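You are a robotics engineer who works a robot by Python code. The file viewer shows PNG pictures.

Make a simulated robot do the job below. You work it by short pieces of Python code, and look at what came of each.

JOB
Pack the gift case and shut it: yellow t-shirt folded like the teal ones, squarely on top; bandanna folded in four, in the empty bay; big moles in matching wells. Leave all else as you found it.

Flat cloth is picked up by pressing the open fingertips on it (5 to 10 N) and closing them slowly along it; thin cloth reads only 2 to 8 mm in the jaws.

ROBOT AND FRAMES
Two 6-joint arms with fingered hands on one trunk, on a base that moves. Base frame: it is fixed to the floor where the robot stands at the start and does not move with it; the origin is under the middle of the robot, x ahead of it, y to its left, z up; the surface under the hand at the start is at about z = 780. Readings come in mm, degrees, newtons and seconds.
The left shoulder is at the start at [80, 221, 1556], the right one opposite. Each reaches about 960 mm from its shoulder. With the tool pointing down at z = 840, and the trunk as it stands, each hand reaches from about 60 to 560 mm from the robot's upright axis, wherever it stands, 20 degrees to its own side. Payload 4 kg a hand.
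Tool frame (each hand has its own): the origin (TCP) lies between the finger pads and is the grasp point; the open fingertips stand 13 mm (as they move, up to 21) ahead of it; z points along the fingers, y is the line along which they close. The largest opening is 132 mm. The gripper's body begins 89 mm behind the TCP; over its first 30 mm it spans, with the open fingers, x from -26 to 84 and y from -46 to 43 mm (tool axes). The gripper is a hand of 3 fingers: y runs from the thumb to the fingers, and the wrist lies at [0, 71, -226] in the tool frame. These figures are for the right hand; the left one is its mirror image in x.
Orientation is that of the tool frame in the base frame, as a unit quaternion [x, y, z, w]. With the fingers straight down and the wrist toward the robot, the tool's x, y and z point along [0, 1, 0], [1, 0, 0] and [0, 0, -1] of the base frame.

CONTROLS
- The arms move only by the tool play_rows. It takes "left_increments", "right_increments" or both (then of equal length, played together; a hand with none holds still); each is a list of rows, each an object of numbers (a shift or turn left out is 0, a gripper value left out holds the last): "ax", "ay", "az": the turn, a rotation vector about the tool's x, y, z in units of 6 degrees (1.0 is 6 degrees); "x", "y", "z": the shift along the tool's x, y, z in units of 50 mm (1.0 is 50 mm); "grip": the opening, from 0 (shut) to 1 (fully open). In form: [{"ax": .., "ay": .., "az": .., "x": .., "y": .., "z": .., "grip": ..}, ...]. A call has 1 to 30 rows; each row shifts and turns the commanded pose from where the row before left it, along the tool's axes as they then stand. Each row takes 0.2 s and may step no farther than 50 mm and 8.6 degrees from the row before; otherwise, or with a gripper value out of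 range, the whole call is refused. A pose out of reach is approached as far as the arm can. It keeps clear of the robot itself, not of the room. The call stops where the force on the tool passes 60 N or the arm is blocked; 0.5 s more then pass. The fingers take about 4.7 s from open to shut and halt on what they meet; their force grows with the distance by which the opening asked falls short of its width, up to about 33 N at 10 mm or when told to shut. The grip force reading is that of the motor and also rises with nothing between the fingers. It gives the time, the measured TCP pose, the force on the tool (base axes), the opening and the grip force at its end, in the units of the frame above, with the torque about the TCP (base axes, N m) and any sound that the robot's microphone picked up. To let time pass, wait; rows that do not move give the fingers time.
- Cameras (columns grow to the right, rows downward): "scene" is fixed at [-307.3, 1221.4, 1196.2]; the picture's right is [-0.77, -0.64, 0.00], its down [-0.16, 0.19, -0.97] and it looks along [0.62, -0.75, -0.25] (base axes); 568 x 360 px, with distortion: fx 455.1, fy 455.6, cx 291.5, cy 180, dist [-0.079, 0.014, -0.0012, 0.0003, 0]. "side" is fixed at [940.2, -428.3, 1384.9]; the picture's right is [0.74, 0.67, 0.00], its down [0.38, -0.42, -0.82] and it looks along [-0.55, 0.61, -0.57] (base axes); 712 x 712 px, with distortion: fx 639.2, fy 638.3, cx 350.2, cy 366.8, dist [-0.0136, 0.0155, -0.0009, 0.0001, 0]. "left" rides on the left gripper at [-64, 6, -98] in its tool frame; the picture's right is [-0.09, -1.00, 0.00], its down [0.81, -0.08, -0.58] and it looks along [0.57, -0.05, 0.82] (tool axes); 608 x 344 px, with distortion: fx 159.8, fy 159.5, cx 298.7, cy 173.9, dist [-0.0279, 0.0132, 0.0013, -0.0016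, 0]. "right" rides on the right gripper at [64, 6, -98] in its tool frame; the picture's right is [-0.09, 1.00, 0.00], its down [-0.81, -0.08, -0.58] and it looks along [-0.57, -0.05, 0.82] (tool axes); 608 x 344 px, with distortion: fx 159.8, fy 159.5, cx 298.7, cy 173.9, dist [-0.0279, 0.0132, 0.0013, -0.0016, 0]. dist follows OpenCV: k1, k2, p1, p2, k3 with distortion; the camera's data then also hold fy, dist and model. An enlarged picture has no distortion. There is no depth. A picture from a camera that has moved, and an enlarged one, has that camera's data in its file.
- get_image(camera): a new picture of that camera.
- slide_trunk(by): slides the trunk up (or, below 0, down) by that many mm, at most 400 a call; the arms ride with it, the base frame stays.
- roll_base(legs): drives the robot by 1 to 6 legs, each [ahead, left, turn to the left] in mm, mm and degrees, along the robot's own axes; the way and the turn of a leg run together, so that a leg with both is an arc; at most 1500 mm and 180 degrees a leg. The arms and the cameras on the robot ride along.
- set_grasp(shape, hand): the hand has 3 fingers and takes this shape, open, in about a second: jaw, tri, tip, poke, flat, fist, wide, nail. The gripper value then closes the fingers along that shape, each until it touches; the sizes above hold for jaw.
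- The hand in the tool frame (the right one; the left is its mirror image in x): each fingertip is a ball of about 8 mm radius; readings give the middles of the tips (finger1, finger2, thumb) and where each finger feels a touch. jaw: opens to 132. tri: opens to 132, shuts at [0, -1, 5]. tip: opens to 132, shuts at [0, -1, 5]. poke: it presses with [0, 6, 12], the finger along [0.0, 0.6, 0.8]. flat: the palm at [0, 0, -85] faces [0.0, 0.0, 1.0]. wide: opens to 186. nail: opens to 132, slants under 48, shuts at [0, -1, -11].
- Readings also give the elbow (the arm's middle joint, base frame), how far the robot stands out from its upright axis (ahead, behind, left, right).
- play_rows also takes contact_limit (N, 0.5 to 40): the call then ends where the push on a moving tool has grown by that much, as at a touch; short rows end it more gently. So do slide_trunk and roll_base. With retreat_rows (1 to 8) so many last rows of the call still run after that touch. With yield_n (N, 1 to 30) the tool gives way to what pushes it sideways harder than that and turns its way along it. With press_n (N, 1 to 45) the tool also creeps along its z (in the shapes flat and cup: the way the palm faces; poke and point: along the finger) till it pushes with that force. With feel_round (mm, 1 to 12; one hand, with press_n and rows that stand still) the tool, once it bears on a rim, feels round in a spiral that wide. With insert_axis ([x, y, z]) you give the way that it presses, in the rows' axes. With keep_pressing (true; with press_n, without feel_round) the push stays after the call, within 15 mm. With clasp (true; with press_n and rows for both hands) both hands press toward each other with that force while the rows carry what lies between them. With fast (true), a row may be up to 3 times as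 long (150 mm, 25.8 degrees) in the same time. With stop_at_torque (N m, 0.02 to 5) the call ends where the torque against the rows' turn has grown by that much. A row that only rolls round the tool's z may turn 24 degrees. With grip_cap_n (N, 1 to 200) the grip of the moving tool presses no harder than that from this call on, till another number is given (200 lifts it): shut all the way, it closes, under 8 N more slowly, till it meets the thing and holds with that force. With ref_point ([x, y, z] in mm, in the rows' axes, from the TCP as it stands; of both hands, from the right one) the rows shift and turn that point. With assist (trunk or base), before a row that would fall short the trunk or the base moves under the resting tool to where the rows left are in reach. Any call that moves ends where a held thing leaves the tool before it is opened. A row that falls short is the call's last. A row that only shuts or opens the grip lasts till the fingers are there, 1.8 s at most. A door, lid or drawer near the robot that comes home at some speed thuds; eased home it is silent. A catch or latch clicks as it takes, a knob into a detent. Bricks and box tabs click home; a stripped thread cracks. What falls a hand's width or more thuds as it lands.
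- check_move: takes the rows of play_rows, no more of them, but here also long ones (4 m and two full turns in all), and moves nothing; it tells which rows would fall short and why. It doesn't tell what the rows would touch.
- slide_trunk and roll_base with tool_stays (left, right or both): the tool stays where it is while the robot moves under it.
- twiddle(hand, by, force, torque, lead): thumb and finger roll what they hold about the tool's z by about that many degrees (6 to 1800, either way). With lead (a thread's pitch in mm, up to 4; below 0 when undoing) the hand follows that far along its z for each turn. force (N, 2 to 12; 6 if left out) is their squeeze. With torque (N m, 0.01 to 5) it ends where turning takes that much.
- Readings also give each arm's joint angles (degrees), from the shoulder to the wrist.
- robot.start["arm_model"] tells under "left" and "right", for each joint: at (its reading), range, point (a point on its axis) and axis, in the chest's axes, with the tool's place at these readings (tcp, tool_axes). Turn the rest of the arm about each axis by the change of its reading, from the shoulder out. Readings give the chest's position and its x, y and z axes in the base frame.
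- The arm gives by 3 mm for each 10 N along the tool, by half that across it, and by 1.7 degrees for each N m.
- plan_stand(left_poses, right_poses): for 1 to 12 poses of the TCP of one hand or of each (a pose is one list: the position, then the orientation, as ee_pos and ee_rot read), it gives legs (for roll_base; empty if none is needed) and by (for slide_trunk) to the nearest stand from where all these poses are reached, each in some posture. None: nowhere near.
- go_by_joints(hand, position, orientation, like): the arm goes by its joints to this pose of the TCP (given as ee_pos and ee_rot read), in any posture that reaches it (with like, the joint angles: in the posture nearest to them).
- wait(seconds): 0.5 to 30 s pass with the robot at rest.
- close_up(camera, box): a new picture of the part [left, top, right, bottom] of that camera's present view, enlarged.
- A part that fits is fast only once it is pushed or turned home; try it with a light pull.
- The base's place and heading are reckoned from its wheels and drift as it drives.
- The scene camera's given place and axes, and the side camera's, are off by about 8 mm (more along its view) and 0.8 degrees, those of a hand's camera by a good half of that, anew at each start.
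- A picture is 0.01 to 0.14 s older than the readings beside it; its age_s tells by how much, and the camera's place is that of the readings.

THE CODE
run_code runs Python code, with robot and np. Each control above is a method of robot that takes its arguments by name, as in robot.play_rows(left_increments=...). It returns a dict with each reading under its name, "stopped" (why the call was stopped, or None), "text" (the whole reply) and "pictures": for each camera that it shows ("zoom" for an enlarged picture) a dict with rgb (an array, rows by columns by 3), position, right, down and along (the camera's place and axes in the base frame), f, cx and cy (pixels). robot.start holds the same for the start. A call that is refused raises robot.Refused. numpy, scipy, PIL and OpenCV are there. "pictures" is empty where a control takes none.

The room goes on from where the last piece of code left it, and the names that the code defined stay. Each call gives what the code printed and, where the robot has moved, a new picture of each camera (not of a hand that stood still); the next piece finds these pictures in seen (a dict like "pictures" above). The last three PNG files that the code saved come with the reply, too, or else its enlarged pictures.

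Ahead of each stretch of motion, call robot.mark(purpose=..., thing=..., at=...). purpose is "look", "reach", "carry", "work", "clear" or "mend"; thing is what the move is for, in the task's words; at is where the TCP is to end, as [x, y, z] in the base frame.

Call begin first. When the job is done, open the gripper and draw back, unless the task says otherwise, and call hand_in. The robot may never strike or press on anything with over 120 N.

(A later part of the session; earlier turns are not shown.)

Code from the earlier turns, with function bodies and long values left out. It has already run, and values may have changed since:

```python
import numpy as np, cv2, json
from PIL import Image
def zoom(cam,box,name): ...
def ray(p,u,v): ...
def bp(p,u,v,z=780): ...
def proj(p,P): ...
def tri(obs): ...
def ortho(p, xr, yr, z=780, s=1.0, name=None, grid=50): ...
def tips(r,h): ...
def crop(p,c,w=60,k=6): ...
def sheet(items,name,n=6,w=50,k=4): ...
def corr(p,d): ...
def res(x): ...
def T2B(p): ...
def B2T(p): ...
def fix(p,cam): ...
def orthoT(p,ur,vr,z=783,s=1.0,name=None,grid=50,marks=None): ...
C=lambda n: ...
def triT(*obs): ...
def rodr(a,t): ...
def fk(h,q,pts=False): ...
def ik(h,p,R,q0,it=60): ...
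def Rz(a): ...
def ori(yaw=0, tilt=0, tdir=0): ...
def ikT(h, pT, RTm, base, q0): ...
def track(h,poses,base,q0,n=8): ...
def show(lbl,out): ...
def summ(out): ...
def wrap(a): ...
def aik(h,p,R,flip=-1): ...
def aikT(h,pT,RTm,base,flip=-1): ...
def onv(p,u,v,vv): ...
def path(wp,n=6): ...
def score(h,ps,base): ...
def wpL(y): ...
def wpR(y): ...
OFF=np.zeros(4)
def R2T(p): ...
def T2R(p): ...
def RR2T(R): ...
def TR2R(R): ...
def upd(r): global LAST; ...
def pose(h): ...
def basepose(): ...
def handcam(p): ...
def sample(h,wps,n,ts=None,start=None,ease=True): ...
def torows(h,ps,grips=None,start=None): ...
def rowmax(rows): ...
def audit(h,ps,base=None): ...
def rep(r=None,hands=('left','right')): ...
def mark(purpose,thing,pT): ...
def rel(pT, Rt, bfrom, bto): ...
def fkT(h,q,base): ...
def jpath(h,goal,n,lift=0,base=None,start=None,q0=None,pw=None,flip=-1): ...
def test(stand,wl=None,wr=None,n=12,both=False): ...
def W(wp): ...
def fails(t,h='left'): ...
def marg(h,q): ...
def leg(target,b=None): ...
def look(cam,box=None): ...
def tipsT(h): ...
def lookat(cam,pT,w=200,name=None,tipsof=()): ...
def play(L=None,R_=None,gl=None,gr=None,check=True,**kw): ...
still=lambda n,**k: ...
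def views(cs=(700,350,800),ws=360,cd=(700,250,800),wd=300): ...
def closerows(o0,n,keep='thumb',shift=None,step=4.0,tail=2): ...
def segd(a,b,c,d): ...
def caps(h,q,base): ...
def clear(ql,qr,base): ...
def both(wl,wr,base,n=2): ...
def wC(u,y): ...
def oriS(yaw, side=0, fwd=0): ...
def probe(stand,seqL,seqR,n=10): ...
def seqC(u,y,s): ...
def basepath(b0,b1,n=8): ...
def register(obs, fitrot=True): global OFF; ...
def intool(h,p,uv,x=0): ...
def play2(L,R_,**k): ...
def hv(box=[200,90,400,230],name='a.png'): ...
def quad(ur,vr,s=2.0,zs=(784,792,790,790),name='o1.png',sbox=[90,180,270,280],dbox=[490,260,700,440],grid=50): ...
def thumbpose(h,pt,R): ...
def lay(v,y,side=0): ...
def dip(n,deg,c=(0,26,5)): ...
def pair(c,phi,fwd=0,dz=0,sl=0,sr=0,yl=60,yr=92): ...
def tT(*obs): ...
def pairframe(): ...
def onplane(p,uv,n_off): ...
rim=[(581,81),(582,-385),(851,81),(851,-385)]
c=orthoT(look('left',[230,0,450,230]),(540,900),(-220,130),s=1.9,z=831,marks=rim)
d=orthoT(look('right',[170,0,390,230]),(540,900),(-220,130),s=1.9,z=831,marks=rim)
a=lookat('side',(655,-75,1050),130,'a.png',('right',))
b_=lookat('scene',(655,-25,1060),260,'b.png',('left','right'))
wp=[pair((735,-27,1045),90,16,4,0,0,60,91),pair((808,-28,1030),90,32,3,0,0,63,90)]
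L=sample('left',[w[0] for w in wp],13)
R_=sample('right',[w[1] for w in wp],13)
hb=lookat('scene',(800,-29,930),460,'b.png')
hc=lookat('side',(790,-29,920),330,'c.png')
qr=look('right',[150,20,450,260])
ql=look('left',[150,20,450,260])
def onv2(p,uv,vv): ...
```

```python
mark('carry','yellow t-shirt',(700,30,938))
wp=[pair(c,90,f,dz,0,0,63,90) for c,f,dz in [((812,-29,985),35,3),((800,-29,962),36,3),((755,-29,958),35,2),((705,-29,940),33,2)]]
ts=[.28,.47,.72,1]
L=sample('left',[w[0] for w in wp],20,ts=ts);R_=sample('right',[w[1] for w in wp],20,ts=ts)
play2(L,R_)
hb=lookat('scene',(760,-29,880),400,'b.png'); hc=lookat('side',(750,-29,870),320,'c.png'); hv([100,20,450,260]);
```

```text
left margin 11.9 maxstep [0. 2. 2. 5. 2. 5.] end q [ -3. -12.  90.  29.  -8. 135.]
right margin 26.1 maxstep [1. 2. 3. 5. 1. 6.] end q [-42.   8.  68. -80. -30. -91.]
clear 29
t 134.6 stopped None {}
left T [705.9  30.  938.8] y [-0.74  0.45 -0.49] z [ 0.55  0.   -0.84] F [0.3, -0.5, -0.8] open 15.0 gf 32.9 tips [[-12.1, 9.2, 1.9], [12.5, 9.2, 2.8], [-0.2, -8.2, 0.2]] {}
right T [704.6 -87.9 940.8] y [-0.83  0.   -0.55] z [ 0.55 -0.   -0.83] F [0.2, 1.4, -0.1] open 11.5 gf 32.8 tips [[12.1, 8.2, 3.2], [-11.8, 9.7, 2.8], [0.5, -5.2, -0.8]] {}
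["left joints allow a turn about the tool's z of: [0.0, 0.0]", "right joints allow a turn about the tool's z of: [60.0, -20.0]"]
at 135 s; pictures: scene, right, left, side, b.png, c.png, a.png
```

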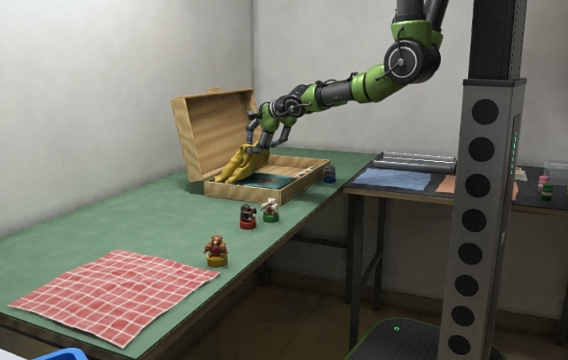

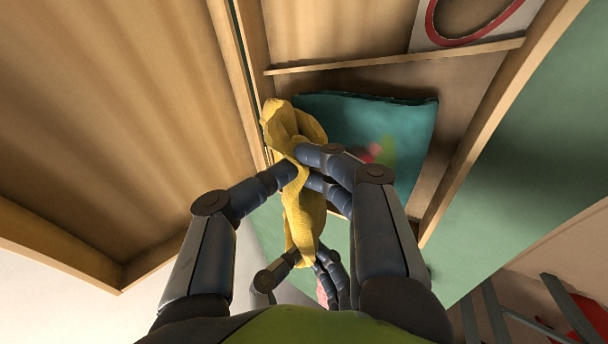

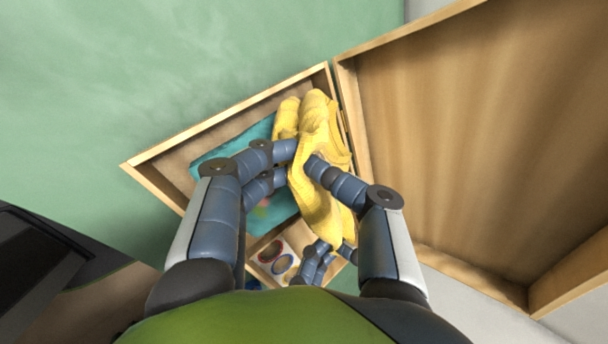

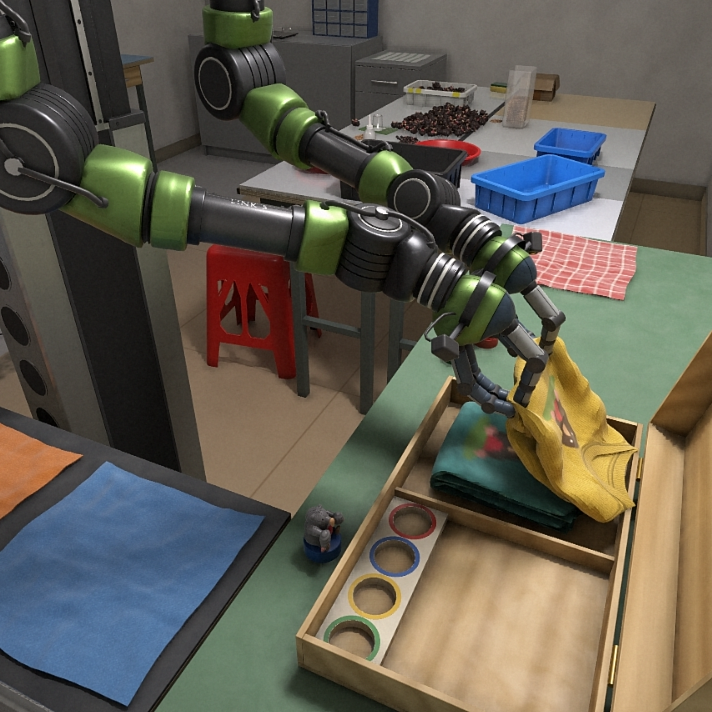

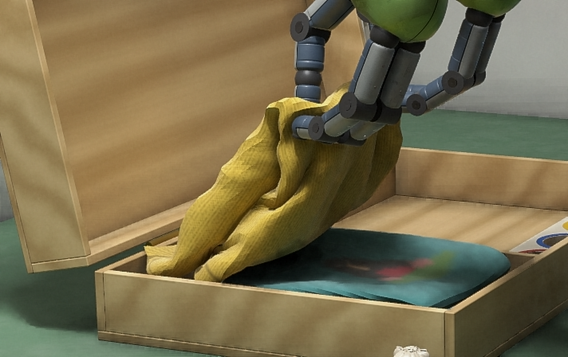

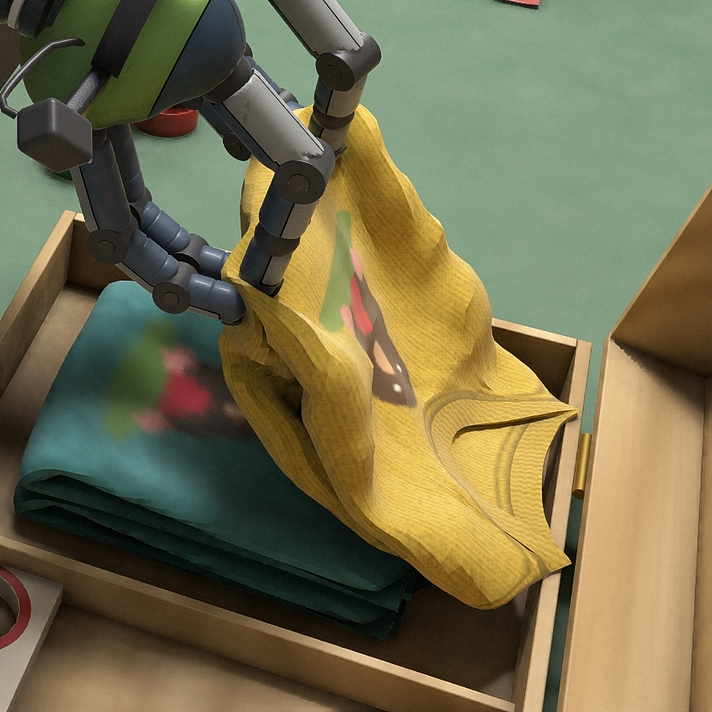

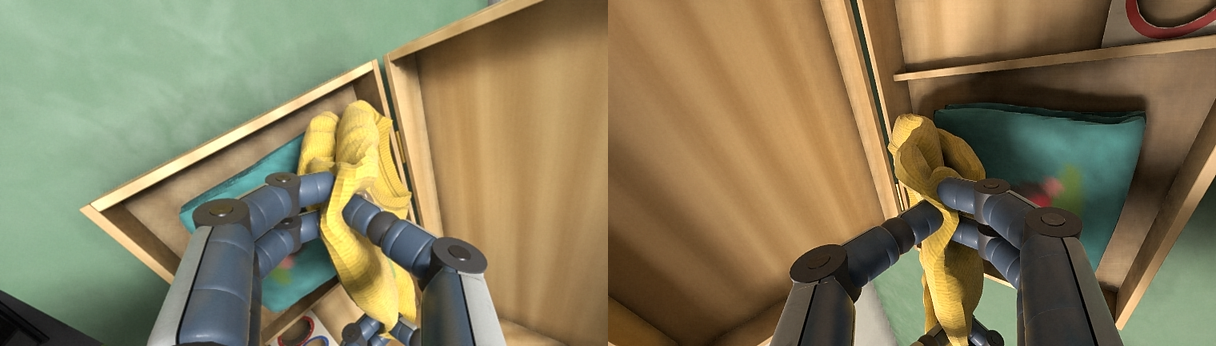

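```python
mark('carry','yellow t-shirt',(624,29,841))
wp=[pair(c,ph,f,dz,0,0,62,90) for c,ph,f,dz in [((662,-29,908),89.5,27,1),((633,-30,868),89,22,0),((623,-30,842),89,19,0)]]
L=sample('left',[w[0] for w in wp],15);R_=sample('right',[w[1] for w in wp],15)
play2(L,R_)
hb=lookat('scene',(710,-29,840),400,'b.png'); hc=lookat('side',(715,-29,830),320,'c.png')
c=orthoT(look('left'),(560,880),(-170,110),s=2.2,z=828); d=orthoT(look('right'),(560,880),(-170,110),s=2.2,z=828)
Image.fromarray(np.hstack([c,d])).save('o1.png')
```

```text
left margin 8.6 maxstep [0. 1. 1. 1. 1. 1.] end q [ -5. -14.  81.  30. -11. 136.]
right margin 28.7 maxstep [0. 1. 1. 2. 0. 1.] end q [-45.   7.  59. -70. -32. -92.]
clear 29
t 139.2 stopped None {}
left T [623.   28.9 842.6] y [-0.83  0.48 -0.28] z [ 0.32 -0.01 -0.95] F [0.5, -1.2, 0.4] open 14.7 gf 33.3 tips [[-12.1, 10.0, 2.6], [12.5, 9.2, 2.8], [-0.2, -8.2, 0.2]] {}
right T [621.5 -88.9 842.4] y [-0.95  0.02 -0.32] z [ 0.32 -0.01 -0.95] F [0.3, 2.1, 0.7] open 11.5 gf 32.8 tips [[12.1, 8.2, 3.2], [-11.8, 9.7, 2.8], [0.5, -5.2, -0.8]] {}
["left joints allow a turn about the tool's z of: [0.0, 0.0]", "right joints allow a turn about the tool's z of: [60.0, -20.0]"]
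at 140 s; pictures: scene, right, left, side, b.png, c.png, o1.png
```

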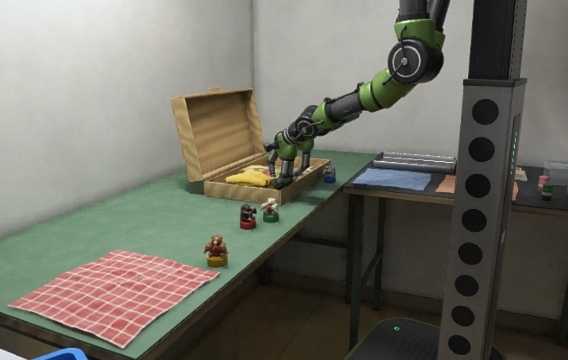

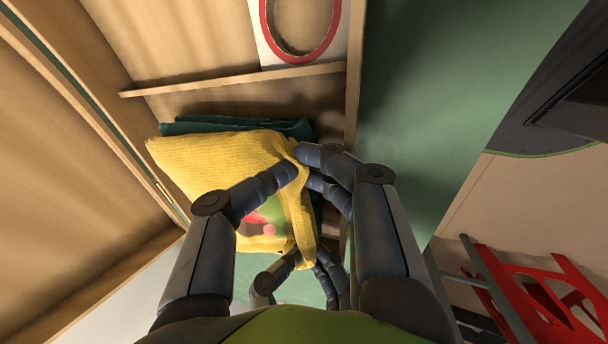

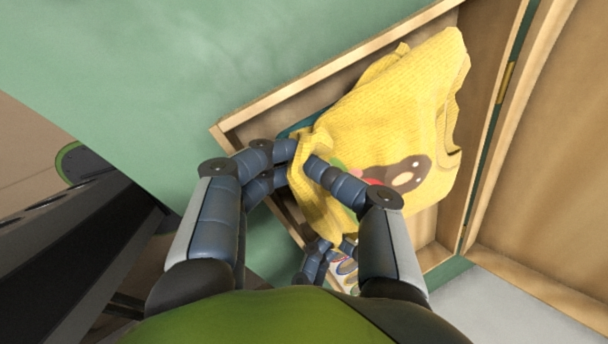

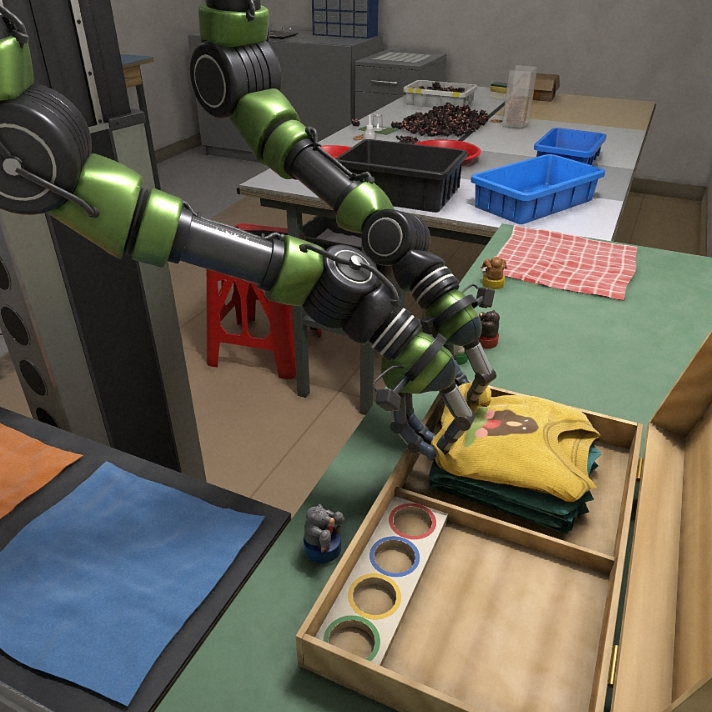

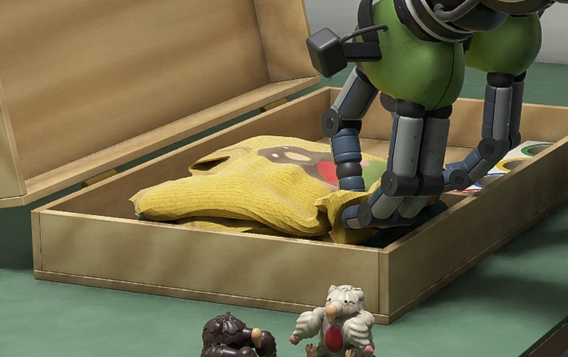

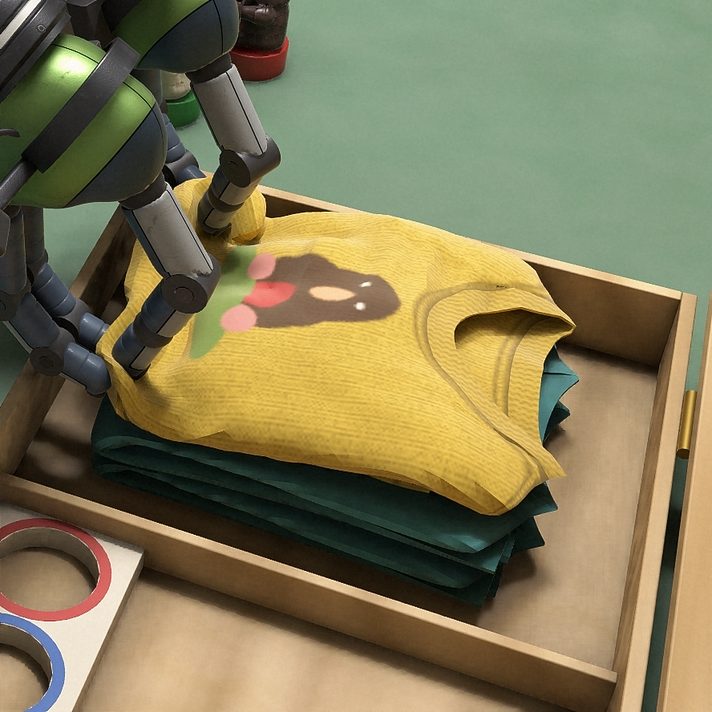

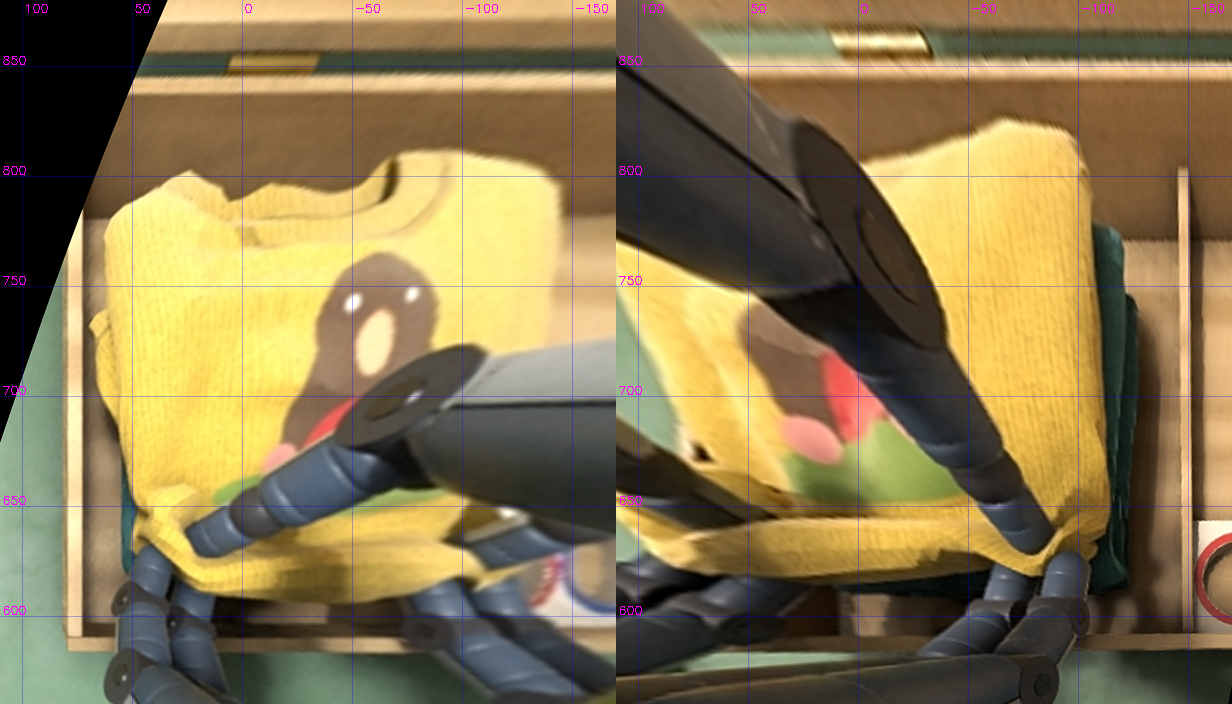

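```python
ql=look('left',[270,0,500,260]); qr=look('right',[120,80,360,290]); Image.fromarray(np.hstack([ql['rgb'],qr['rgb']])).save('a.png')
hb=lookat('scene',(720,-10,835),300,'b.png')
print('colL',tT((hc,575,328),(hb,80,190)) )
for z in (830,840): print(z,[np.round(B2T(bp(hc,*uv,z=z))).tolist() for uv in [(575,328),(566,477),(497,514),(112,412),(300,470)]])
print('teal',[np.round(B2T(bp(hc,*uv,z=z))).tolist() for uv,z in [((579,378),813.5),((556,508),819),((92,442),814)]])
```

```text
colL ([807.6, 41.8, 829.4], np.float64(16.1))
830 [[801.0, 34.0, 830.0], [811.0, -67.0, 830.0], [788.0, -101.0, 830.0], [626.0, -109.0, 830.0], [709.0, -110.0, 830.0]]
840 [[801.0, 20.0, 840.0], [810.0, -78.0, 840.0], [788.0, -111.0, 840.0], [629.0, -120.0, 840.0], [710.0, -120.0, 840.0]]
teal [[808.0, 19.0, 814.0], [810.0, -75.0, 819.0], [620.0, -114.0, 814.0]]
at 143 s; pictures: a.png, b.png
```

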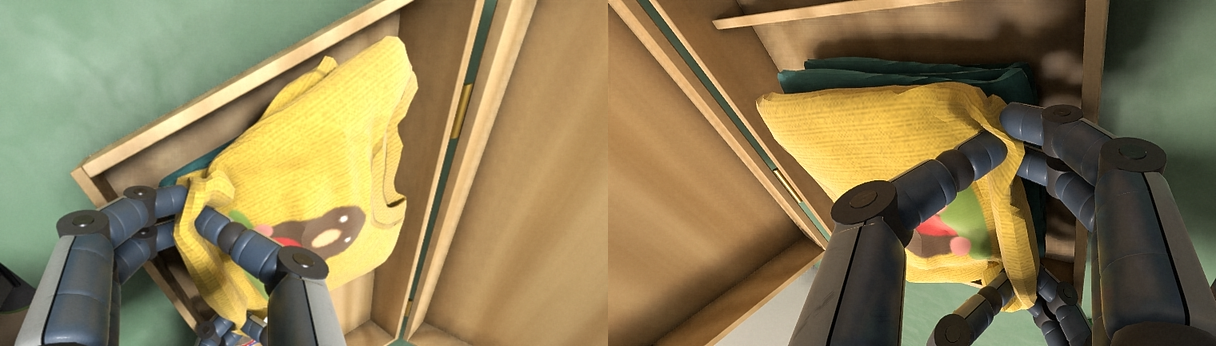

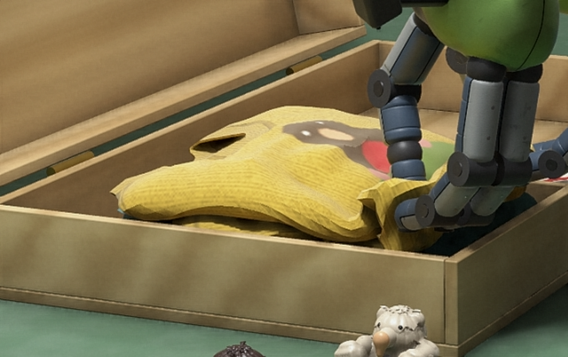

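```python
mark('clear','yellow t-shirt',(626,28,845))
wp=pair((625,-31,845),89,15,0,0,0,62,90)
play2(sample('left',[wp[0]],6,ease=False),sample('right',[wp[1]],6,ease=False),gl=[8,14,20,26,26,26],gr=[6,12,18,24,24,24])
hb=lookat('scene',(690,-10,835),300,'b.png'); hc=lookat('side',(690,-29,830),280,'c.png'); hv([220,80,400,260]);
```

```text
left margin 10.5 maxstep [0. 0. 0. 1. 1. 2.] end q [ -4. -12.  82.  23. -17. 144.]
right margin 30.9 maxstep [0. 0. 0. 2. 0. 2.] end q [ -44.    8.   60.  -60.  -32. -103.]
clear 29
t 144.9 stopped None {}
left T [626.2  28.5 844.9] y [-0.84  0.49 -0.23] z [ 0.26 -0.01 -0.97] F [-0.4, 0.1, -0.1] open 25.9 gf 0.1 tips [[-11.5, 21.2, 4.7], [12.5, 21.2, 5.2], [-0.7, -22.2, 4.2]] {}
right T [624.5 -90.3 844.8] y [-0.97  0.02 -0.26] z [ 0.26 -0.   -0.97] F [-0.3, -0.5, -0.3] open 22.0 gf 2.4 tips [[11.7, 15.5, 4.0], [-12.7, 17.2, 4.4], [-0.1, -17.0, 2.7]] {}
["left joints allow a turn about the tool's z of: [0.0, 0.0]", "right joints allow a turn about the tool's z of: [310.0, -20.0]"]
at 145 s; pictures: scene, right, left, side, b.png, c.png, a.png
```

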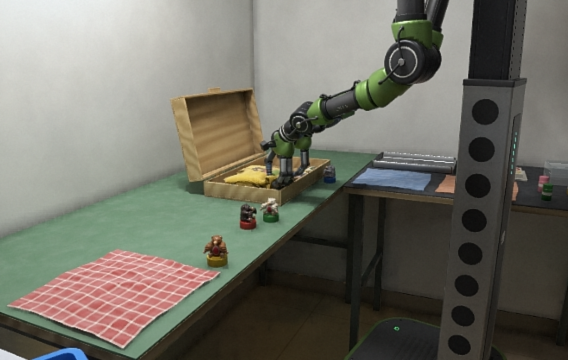

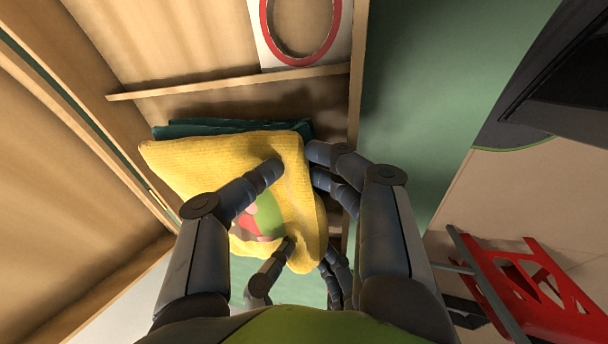

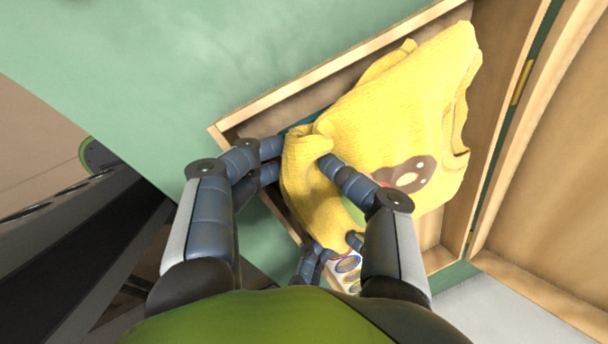

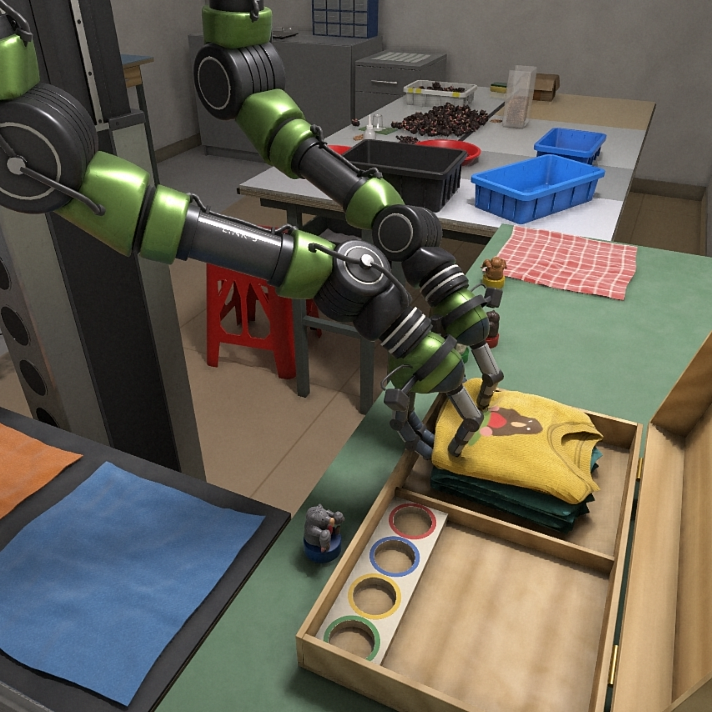

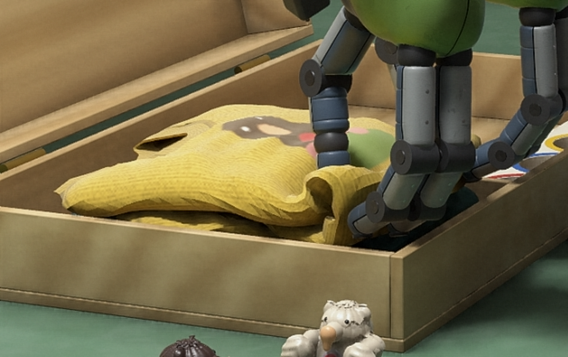

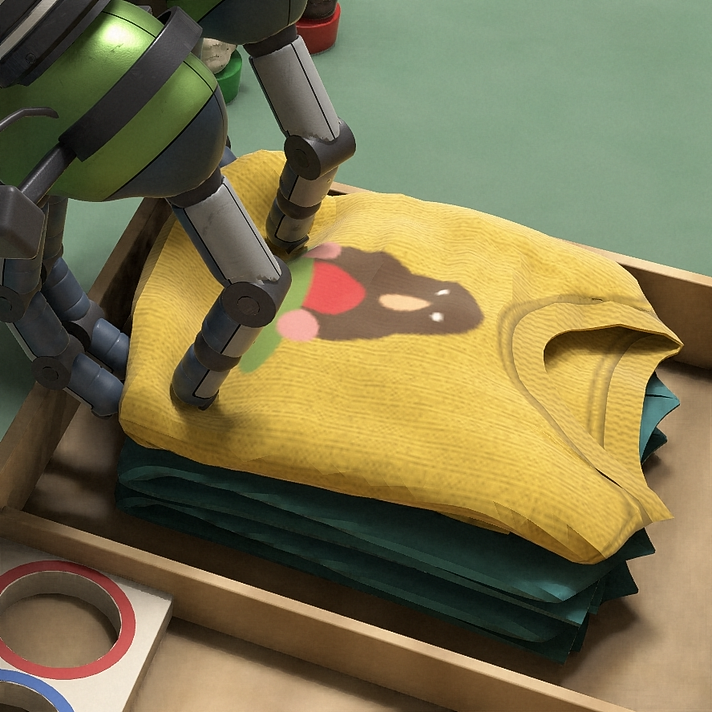

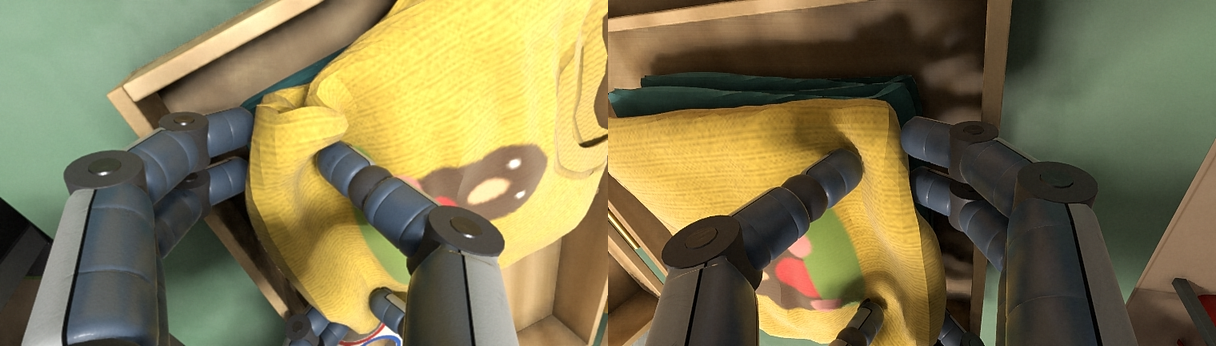

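```python
def S1(uc,y,s):
    return [(np.array(p,float),oriS(y,a,f)) for p,a,f in [((uc,674,880),0,0),((uc,674,795),0,0),((uc+30,690,930),s,0),((uc+60,725,915),s,0),((uc+60,660,850),s,-12),((uc+60,608,800),s,-15),((uc+60,570,800),s,5)]]
def S2(v,y): return [(np.array(p,float),oriS(y)) for p in [(711,v,860),(711,v,795),(711,v,940)]]
out=[]
for yl,yr in [(90,90),(100,85)]:
 for hd in (15,25,35,45):
  for ub in (220,270,320):
    for vb in (380,440,500):
      for cz in (1400,1460,1520,1575):
        b=(ub,vb,hd,cz); s=both(S1(535,yl,0),S1(767,yr,0),b,0)
        if s[2] is None or min(s[:2])<0: continue
        t=both(S2(715,165),S2(613,190),b,0)
        if t[2] is None: continue
        out.append((round(min(s[0],s[1],t[0],t[1])),round(s[2]),round(t[2]),[round(x) for x in s[:2]+t[:2]],yl,yr,b))
out.sort(reverse=True)
for o in out[:12]: print(o)
def P0_(u,y,s): return [(np.array(p,float),oriS(y,s,f)) for p,f in [((u,-300,960),0),((u,-340,915),0),((u,-275,860),12),((u,-215,805),15),((u,-185,808),-10)]]
out=[]
for sl,sr in [(0,-25),(-5,-30),(5,-20)]:
 for hd,vb in [(-10,-60),(-20,-70),(-30,-70)]:
  for ub in (135,180,230):
   for cz in (1350,1400,1460,1520):
        b=(ub,vb,hd,cz); s=both(P0_(800,75,sl),P0_(700,100,sr),b,0)
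        if s[2] is not None: out.append((round(min(s[0],s[1],s[2]+15)),[round(x) for x in s],sl,sr,b))
out.sort(reverse=True)
for o in out[:8]: print(o)
```

```text
(27, [27, 28, 32], 0, -25, (230, -70, -30, 1460))
(27, [27, 28, 29], -5, -30, (180, -70, -20, 1400))
(25, [30, 25, 39], -5, -30, (180, -70, -30, 1460))
(25, [29, 25, 40], -5, -30, (230, -70, -30, 1460))
(25, [25, 30, 19], -5, -30, (135, -70, -30, 1400))
(24, [25, 24, 23], 0, -25, (180, -70, -20, 1400))
(24, [24, 27, 25], 5, -20, (230, -70, -30, 1460))
(24, [24, 24, 15], -5, -30, (135, -70, -20, 1350))
at 145 s; pictures: none, as the robot has not moved
```

```python
def pr2(c,phi,sp,yl,yr,fwd=0,sl=0,sr=0):
    e=np.array([np.cos(np.radians(phi)),np.sin(np.radians(phi)),0]); c=np.array(c,float); Q=rodr(e,np.radians(-fwd))
    return (c+e*sp/2,Q@oriS(phi+yl,sl)),(c-e*sp/2,Q@oriS(phi+yr,sr))
def ev(seq,b): return both([s[0] for s in seq],[s[1] for s in seq],b,0)
out=[]
for yl,yr in [(80,95),(72,100)]:
 for uc,vc in [(740,430),(740,500),(720,360),(770,400)]:
  for dirn in (1,-1):
   # first pick side by side, quarter turn, lay along v, second pick side by side
   s1=[pr2((651,674,795),90,232,yl,yr),pr2((651,674,900),90,232,yl,yr),pr2((700,(674+vc)/2,945),45,232,yl,yr),pr2((uc,vc-60*dirn,915),0,232,yl,yr,0,5,-10),pr2((uc,vc+60*dirn,800),0,232,yl,yr,12*dirn,5,-15)]
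   s2=[pr2((uc,vc,795),90,100,68,97),pr2((uc,vc,940),90,100,68,97)]
   best=None
   for hd in (0,-15,-30):
    for ub in (150,200,250):
     for vb in (350,420,490):
      for cz in (1380,1450,1520):
        b=(ub,vb,hd,cz); s=ev(s1,b)
        if s[2] is None or min(s[:2])<0: continue
        t=ev(s2,b)
        if t[2] is None: continue
        k=(round(min(s[0],s[1],t[0],t[1],s[2]+12,t[2]+12)),[round(x) for x in s+t],yl,yr,uc,vc,dirn,b)
        if best is None or k>best: best=k
   print(best)
```

```text
(1, [1, 4, 12, 1, 1, 11], 80, 95, 740, 430, 1, (250, 490, -15, 1450))
(-47, [3, 2, -59, 1, 3, 11], 80, 95, 740, 430, -1, (150, 420, -30, 1380))
(-3, [7, 2, -15, -3, 8, 11], 80, 95, 740, 500, 1, (200, 490, -15, 1450))
(-47, [3, 2, -59, 1, 3, 11], 80, 95, 740, 500, -1, (150, 490, -30, 1380))
(3, [7, 11, 45, 5, 3, 11], 80, 95, 720, 360, 1, (250, 420, -15, 1520))
(-39, [12, 4, -51, -4, -2, 11], 80, 95, 720, 360, -1, (200, 420, -30, 1450))
(-4, [1, 8, 39, 3, -4, 11], 80, 95, 770, 400, 1, (250, 490, -15, 1450))
(-54, [1, 5, -66, -1, 0, 11], 80, 95, 770, 400, -1, (150, 420, -30, 1380))
(1, [2, 7, 21, 1, 1, 11], 72, 100, 740, 430, 1, (250, 490, -15, 1450))
(-36, [1, 4, -48, -1, -1, 11], 72, 100, 740, 430, -1, (250, 490, -30, 1450))
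(-3, [0, 5, -15, -3, 8, 11], 72, 100, 740, 500, 1, (200, 490, -15, 1450))
(-64, [1, 2, -76, -1, 7, 11], 72, 100, 740, 500, -1, (250, 490, -30, 1450))
(2, [9, 6, 9, 3, 2, 11], 72, 100, 720, 360, 1, (250, 420, -15, 1450))
(-30, [6, 2, -42, 1, -1, 11], 72, 100, 720, 360, -1, (250, 420, -30, 1450))
(-4, [2, 11, 42, 3, -4, 11], 72, 100, 770, 400, 1, (250, 490, -15, 1450))
None
at 145 s; pictures: none, as the robot has not moved
```

```python
from scipy.optimize import minimize
def seqs(uc,vc,yl,yr,sl,sr):
    s1=[pr2((651,674,860),90,228,yl,yr),pr2((651,674,795),90,228,yl,yr),pr2((660,674,900),88,228,yl,yr),pr2((700,(674+vc)/2,945),45,228,yl,yr,0,sl/2,sr/2),pr2((uc,vc-60,915),0,228,yl,yr,0,sl,sr),pr2((uc,vc+60,800),0,228,yl,yr,12,sl,sr),pr2((uc,vc+95,802),0,228,yl,yr,-10,sl,sr)]
    s2=[pr2((uc,vc,795),90,100,66,94),pr2((uc,vc,880),90,100,66,94)]
    return s1,s2
def cost(x,show=False):
    ub,vb,hd,cz,uc,vc,yl,yr,sl,sr=x; b=(ub,vb,hd,cz); s1,s2=seqs(uc,vc,yl,yr,sl,sr); m=[]
    for L,R_ in s1+s2:
        ql=aikT('left',*L,b);qr=aikT('right',*R_,b)
        m.append((marg('left',ql),marg('right',qr),clear(ql,qr,b)+10 if ql is not None and qr is not None else -99))
    m=np.array(m)
    if show: print(np.round(m).T)
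    pen=max(0,765-uc)+max(0,vb-520)+max(0,cz-1580)+max(0,abs(yl-85)-10)+max(0,abs(yr-92)-10)+max(0,abs(sl)-15)+max(0,abs(sr)-28)
    return np.log(np.exp(-m/2.5).sum())*2.5+pen
best=None
for x0 in [(250,420,-15,1480,770,370,80,95,5,-15),(200,450,-5,1420,770,430,80,95,10,-25),(280,480,-25,1460,770,400,80,95,10,-25)]:
    s=minimize(cost,x0,method='Nelder-Mead',options=dict(maxfev=500,initial_simplex=np.vstack([x0,np.array(x0)+np.diag([30,30,8,30,15,30,4,4,5,-5])])))
    print(np.round(s.x),round(s.fun,1))
    if best is None or s.fun<best.fun: best=s
cost(best.x,True)
```

```text
[ 3.35e+02  3.44e+02 -9.00e+00  1.53e+03  7.75e+02  2.76e+02  7.50e+01
  9.30e+01 -1.00e+00 -1.10e+01] -5.0
[ 230.  450.   -5. 1420.  770.  430.   80.   95.   10.  -25.] 102.5
[ 297.  413.  -16. 1558.  765.  334.   75.  102.   -9.  -22.] -2.8
[[11. 14. 11. 12. 37. 14. 22. 14.  9.]
 [32. 12. 33. 14. 10. 10. 23. 16. 11.]
 [21. 31. 20. 55. 67. 87. 72. 22. 21.]]
at 145 s; pictures: none, as the robot has not moved
```

```python
x0=np.array([335,344,-9,785,285,75,93,0,-11.])
f=lambda y:cost(np.r_[y[:3],1575,y[3:]])+max(0,780-y[3])
s=minimize(f,x0,method='Nelder-Mead',options=dict(maxfev=400,initial_simplex=np.vstack([x0,x0+np.diag([20,20,5,10,20,3,3,4,-4])])))
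print(np.round(s.x),s.fun); cost(np.r_[s.x[:3],1575,s.x[3:]],True)
print('tops',triT(('t3',412,375),('t4',267,61)),triT(('t3',205,470),('t4',381,35)),triT(('t3',437,68),('t4',136,201)))
for nm,n,uvs in [('red','t3',[(304,527),(451,527)]),('green','t3',[(124,620),(279,620)]),('yellow','t3',[(354,200),(483,200)])]:
    print(nm,[np.round(B2T(bp(C(n),*uv,z=790)),1).tolist() for uv in uvs])
```

```text
[355. 344.  -9. 785. 285.  75.  93.   0. -11.] 102.46573590279972
[[ 12.  16.  11.   9.  28. -99.   1.  18.  11.]
 [ 24. -99.  31.  18.  10.  11.  29.  25.  16.]
 [ 17. -99.  12.  51.  80. -99. 119.  22.  22.]]
tops (array([593.3, 274.4, 844.3]), [[-0.6, -0.1], [-0.4, -0.2]]) (array([554.7, 198.7, 843.4]), [[3.7, -0.9], [1.5, 0.3]]) (array([545.5, 491.5, 843.6]), [[0.7, -0.5], [0.3, 0.1]])
red [[568.8, 265.9, 790.0], [609.5, 284.6, 790.0]]
green [[535.4, 193.5, 790.0], [576.7, 212.5, 790.0]]
yellow [[523.0, 487.8, 790.0], [564.6, 506.8, 790.0]]
at 145 s; pictures: none, as the robot has not moved
```

```python
mark('clear','yellow t-shirt',(530,205,930))
wl=[thumbpose('left',(637,24,849),ori(152,-1)),thumbpose('left',(613,30,847),ori(153,-11)),(np.array([565,70,890.]),ori(157,-6)),(np.array([530,205,930.]),ori(164,0))]
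wr=[(np.array([619,-90,860.]),ori(180,4)),(np.array([605,-88,880.]),ori(180,-2)),(np.array([575,-65,905.]),ori(181,-2)),(np.array([528,0,930.]),ori(182,0))]
ts=[.2,.45,.68,1]
play2(sample('left',wl,22,ts=ts),sample('right',wr,22,ts=ts),gl=26,gr=26)
hb=lookat('scene',(710,-10,835),300,'b.png'); hc=lookat('side',(712,-29,830),290,'c.png')
c=orthoT(hc,(560,880),(-170,110),s=2.2,z=832); d=orthoT(look('right',[60,20,330,230]),(560,880),(-170,110),s=2.2,z=832)
Image.fromarray(np.hstack([c,d])).save('o1.png')
```

```text
left margin 1.4 maxstep [5. 2. 4. 3. 4. 5.] end q [ 34. -23. 109.  29. -57. 130.]
right margin 29.1 maxstep [2. 1. 2. 5. 2. 5.] end q [ -57.    6.   82.  -31.  -61. -127.]
clear 32
t 150.1 stopped None {}
left T [530.  204.5 930.6] y [-0.96  0.28  0.  ] z [-0.    0.01 -1.  ] F [0.2, -0.5, 0.0] open 25.5 gf 0.1 tips [[-11.5, 21.2, 4.7], [12.5, 21.2, 5.2], [-0.7, -22.2, 4.2]] {}
right T [5.273e+02 2.000e-01 9.302e+02] y [-1.   -0.03  0.  ] z [-0.  0. -1.] F [-0.5, -0.6, -0.7] open 26.9 gf 0.1 tips [[12.5, 21.1, 5.1], [-11.4, 21.1, 4.6], [0.3, -21.9, 3.9]] {}
["left joints allow a turn about the tool's z of: [90.0, -20.0]", "right joints allow a turn about the tool's z of: [110.0, -30.0]"]
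at 150 s; pictures: scene, right, left, side, b.png, c.png, o1.png
```

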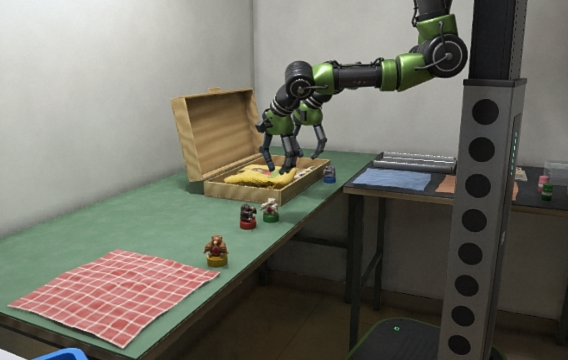

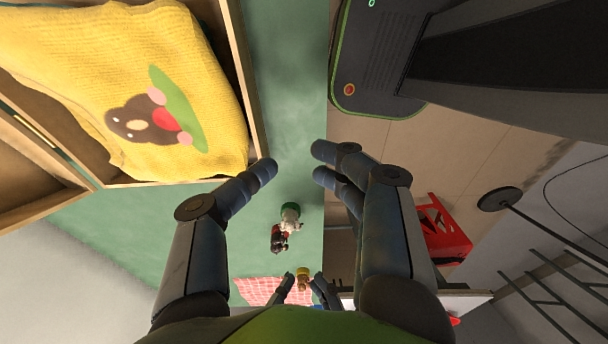

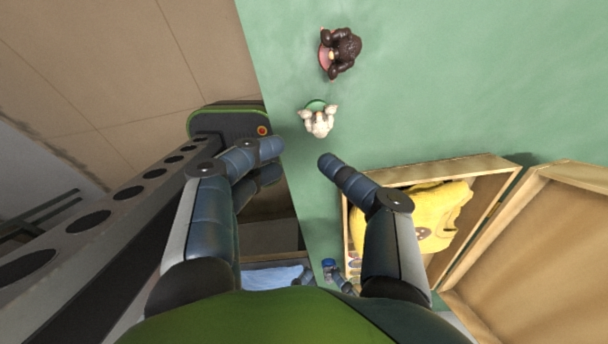

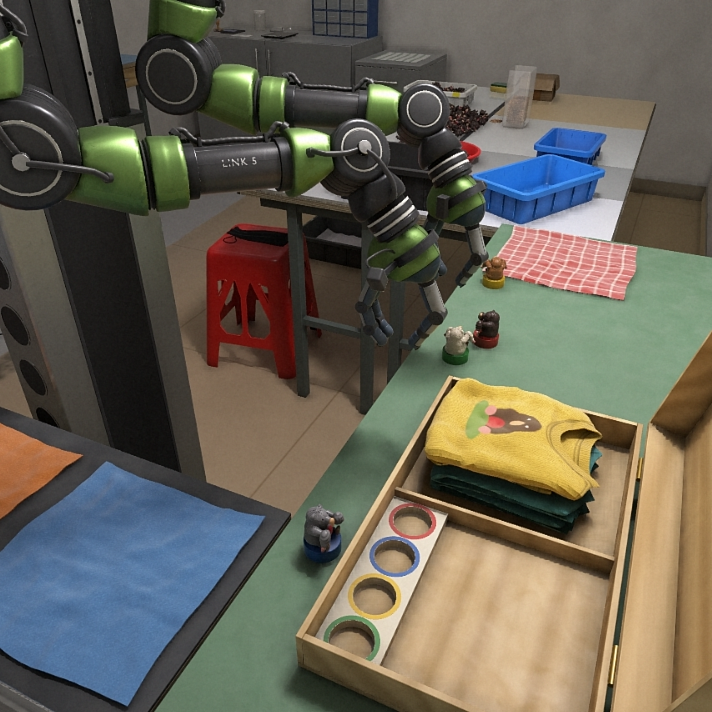

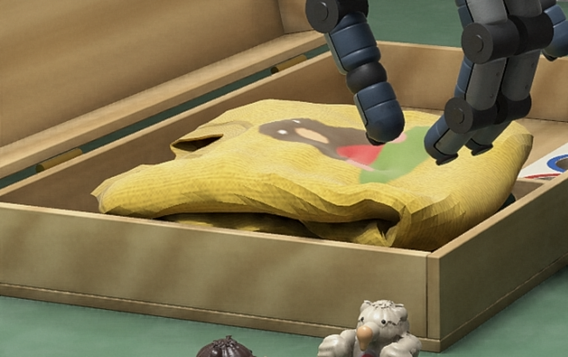

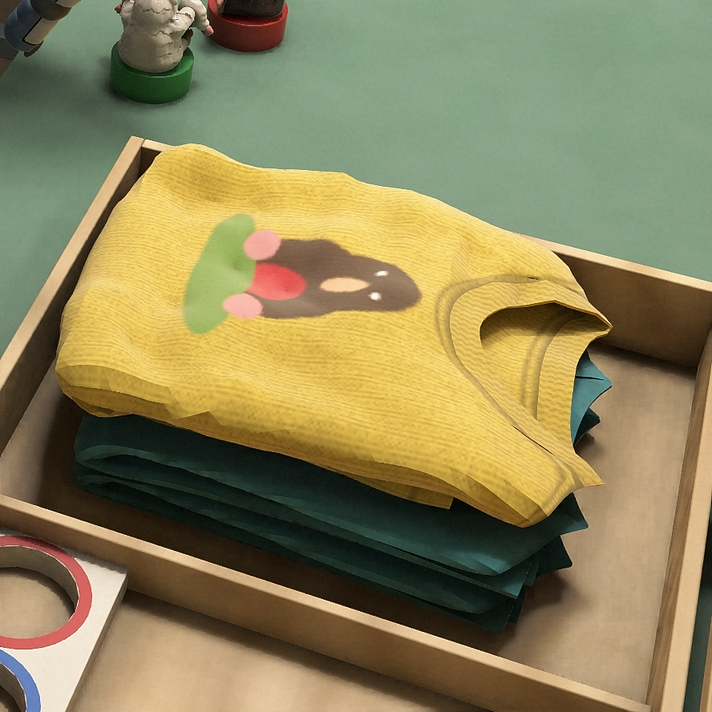

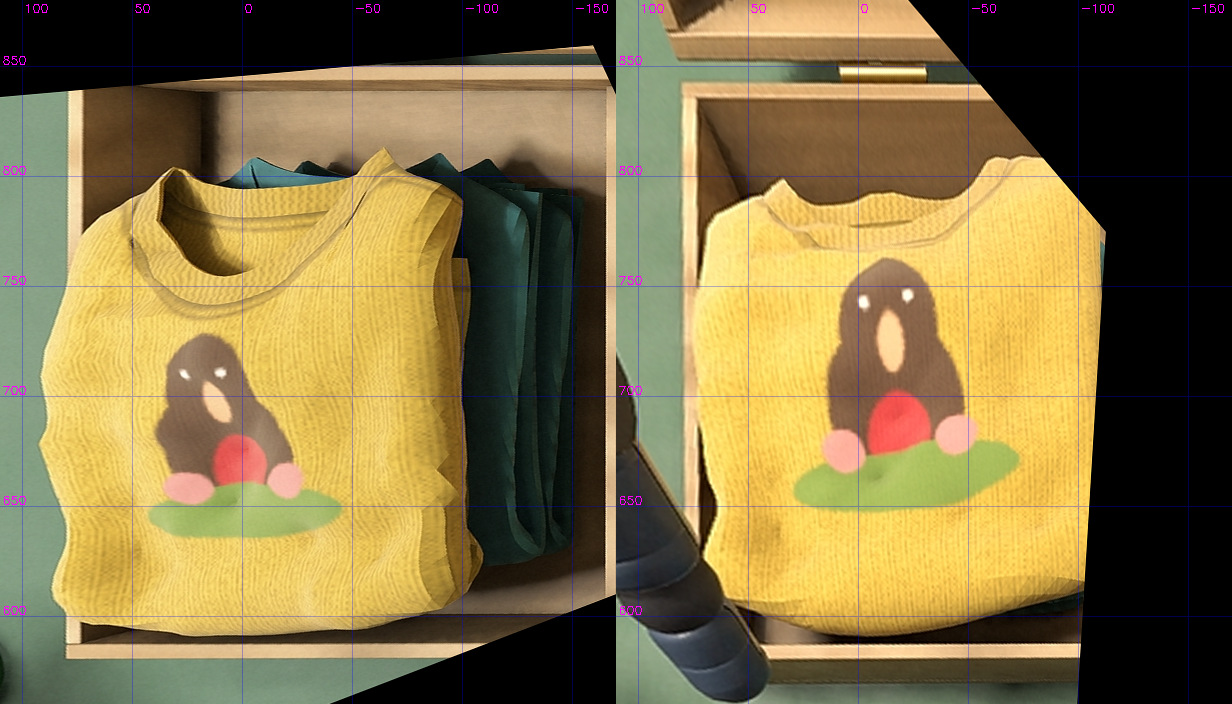

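```python
B4=(335,344,-9,1520)
mark('reach','bandanna',(720,630,930))
print(leg(B4))
r=robot.roll_base(legs=[leg(B4)]); rep(r); print(basepose())
a=lookat('side',(720,530,925),330,'a.png',('left','right'))
b_=lookat('scene',(720,530,925),400,'b.png',('left','right'))
for p in (a,b_): print([np.round(proj(p,T2B(T))[0]).tolist() for h in ('left','right') for T in tipsT(h)])
c=orthoT(look('left'),(460,860),(440,860),s=1.6,z=784); d=orthoT(look('right'),(460,860),(440,860),s=1.6,z=784)
Image.fromarray(np.hstack([c,d])).save('o1.png')
```

```text
[129.6, 444.4, 1.44]
t 152.8 stopped None {}
left T [729.4 627.7 929.7] y [-0.97  0.25  0.01] z [-0.01  0.   -1.  ] F [0.3, -0.4, -0.2] open 25.5 gf 0.1 tips [[-11.5, 21.2, 4.7], [12.5, 21.2, 5.2], [-0.7, -22.2, 4.2]] {}
right T [732.5 423.5 929.7] y [-1.   -0.06  0.  ] z [-0. -0. -1.] F [-0.8, 0.4, -0.7] open 26.9 gf 0.0 tips [[12.5, 21.1, 5.1], [-11.4, 21.1, 4.6], [0.3, -21.9, 3.9]] {}
(np.float64(341.7751423492268), np.float64(341.96229595168086), np.float64(-8.940016285961967), 1575.2)
[[370.0, 275.0], [351.0, 289.0], [449.0, 300.0], [301.0, 451.0], [306.0, 430.0], [409.0, 453.0]]
[[179.0, 226.0], [213.0, 217.0], [159.0, 209.0], [402.0, 142.0], [385.0, 149.0], [348.0, 140.0]]
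at 153 s; pictures: scene, right, left, side, a.png, b.png, o1.png
```

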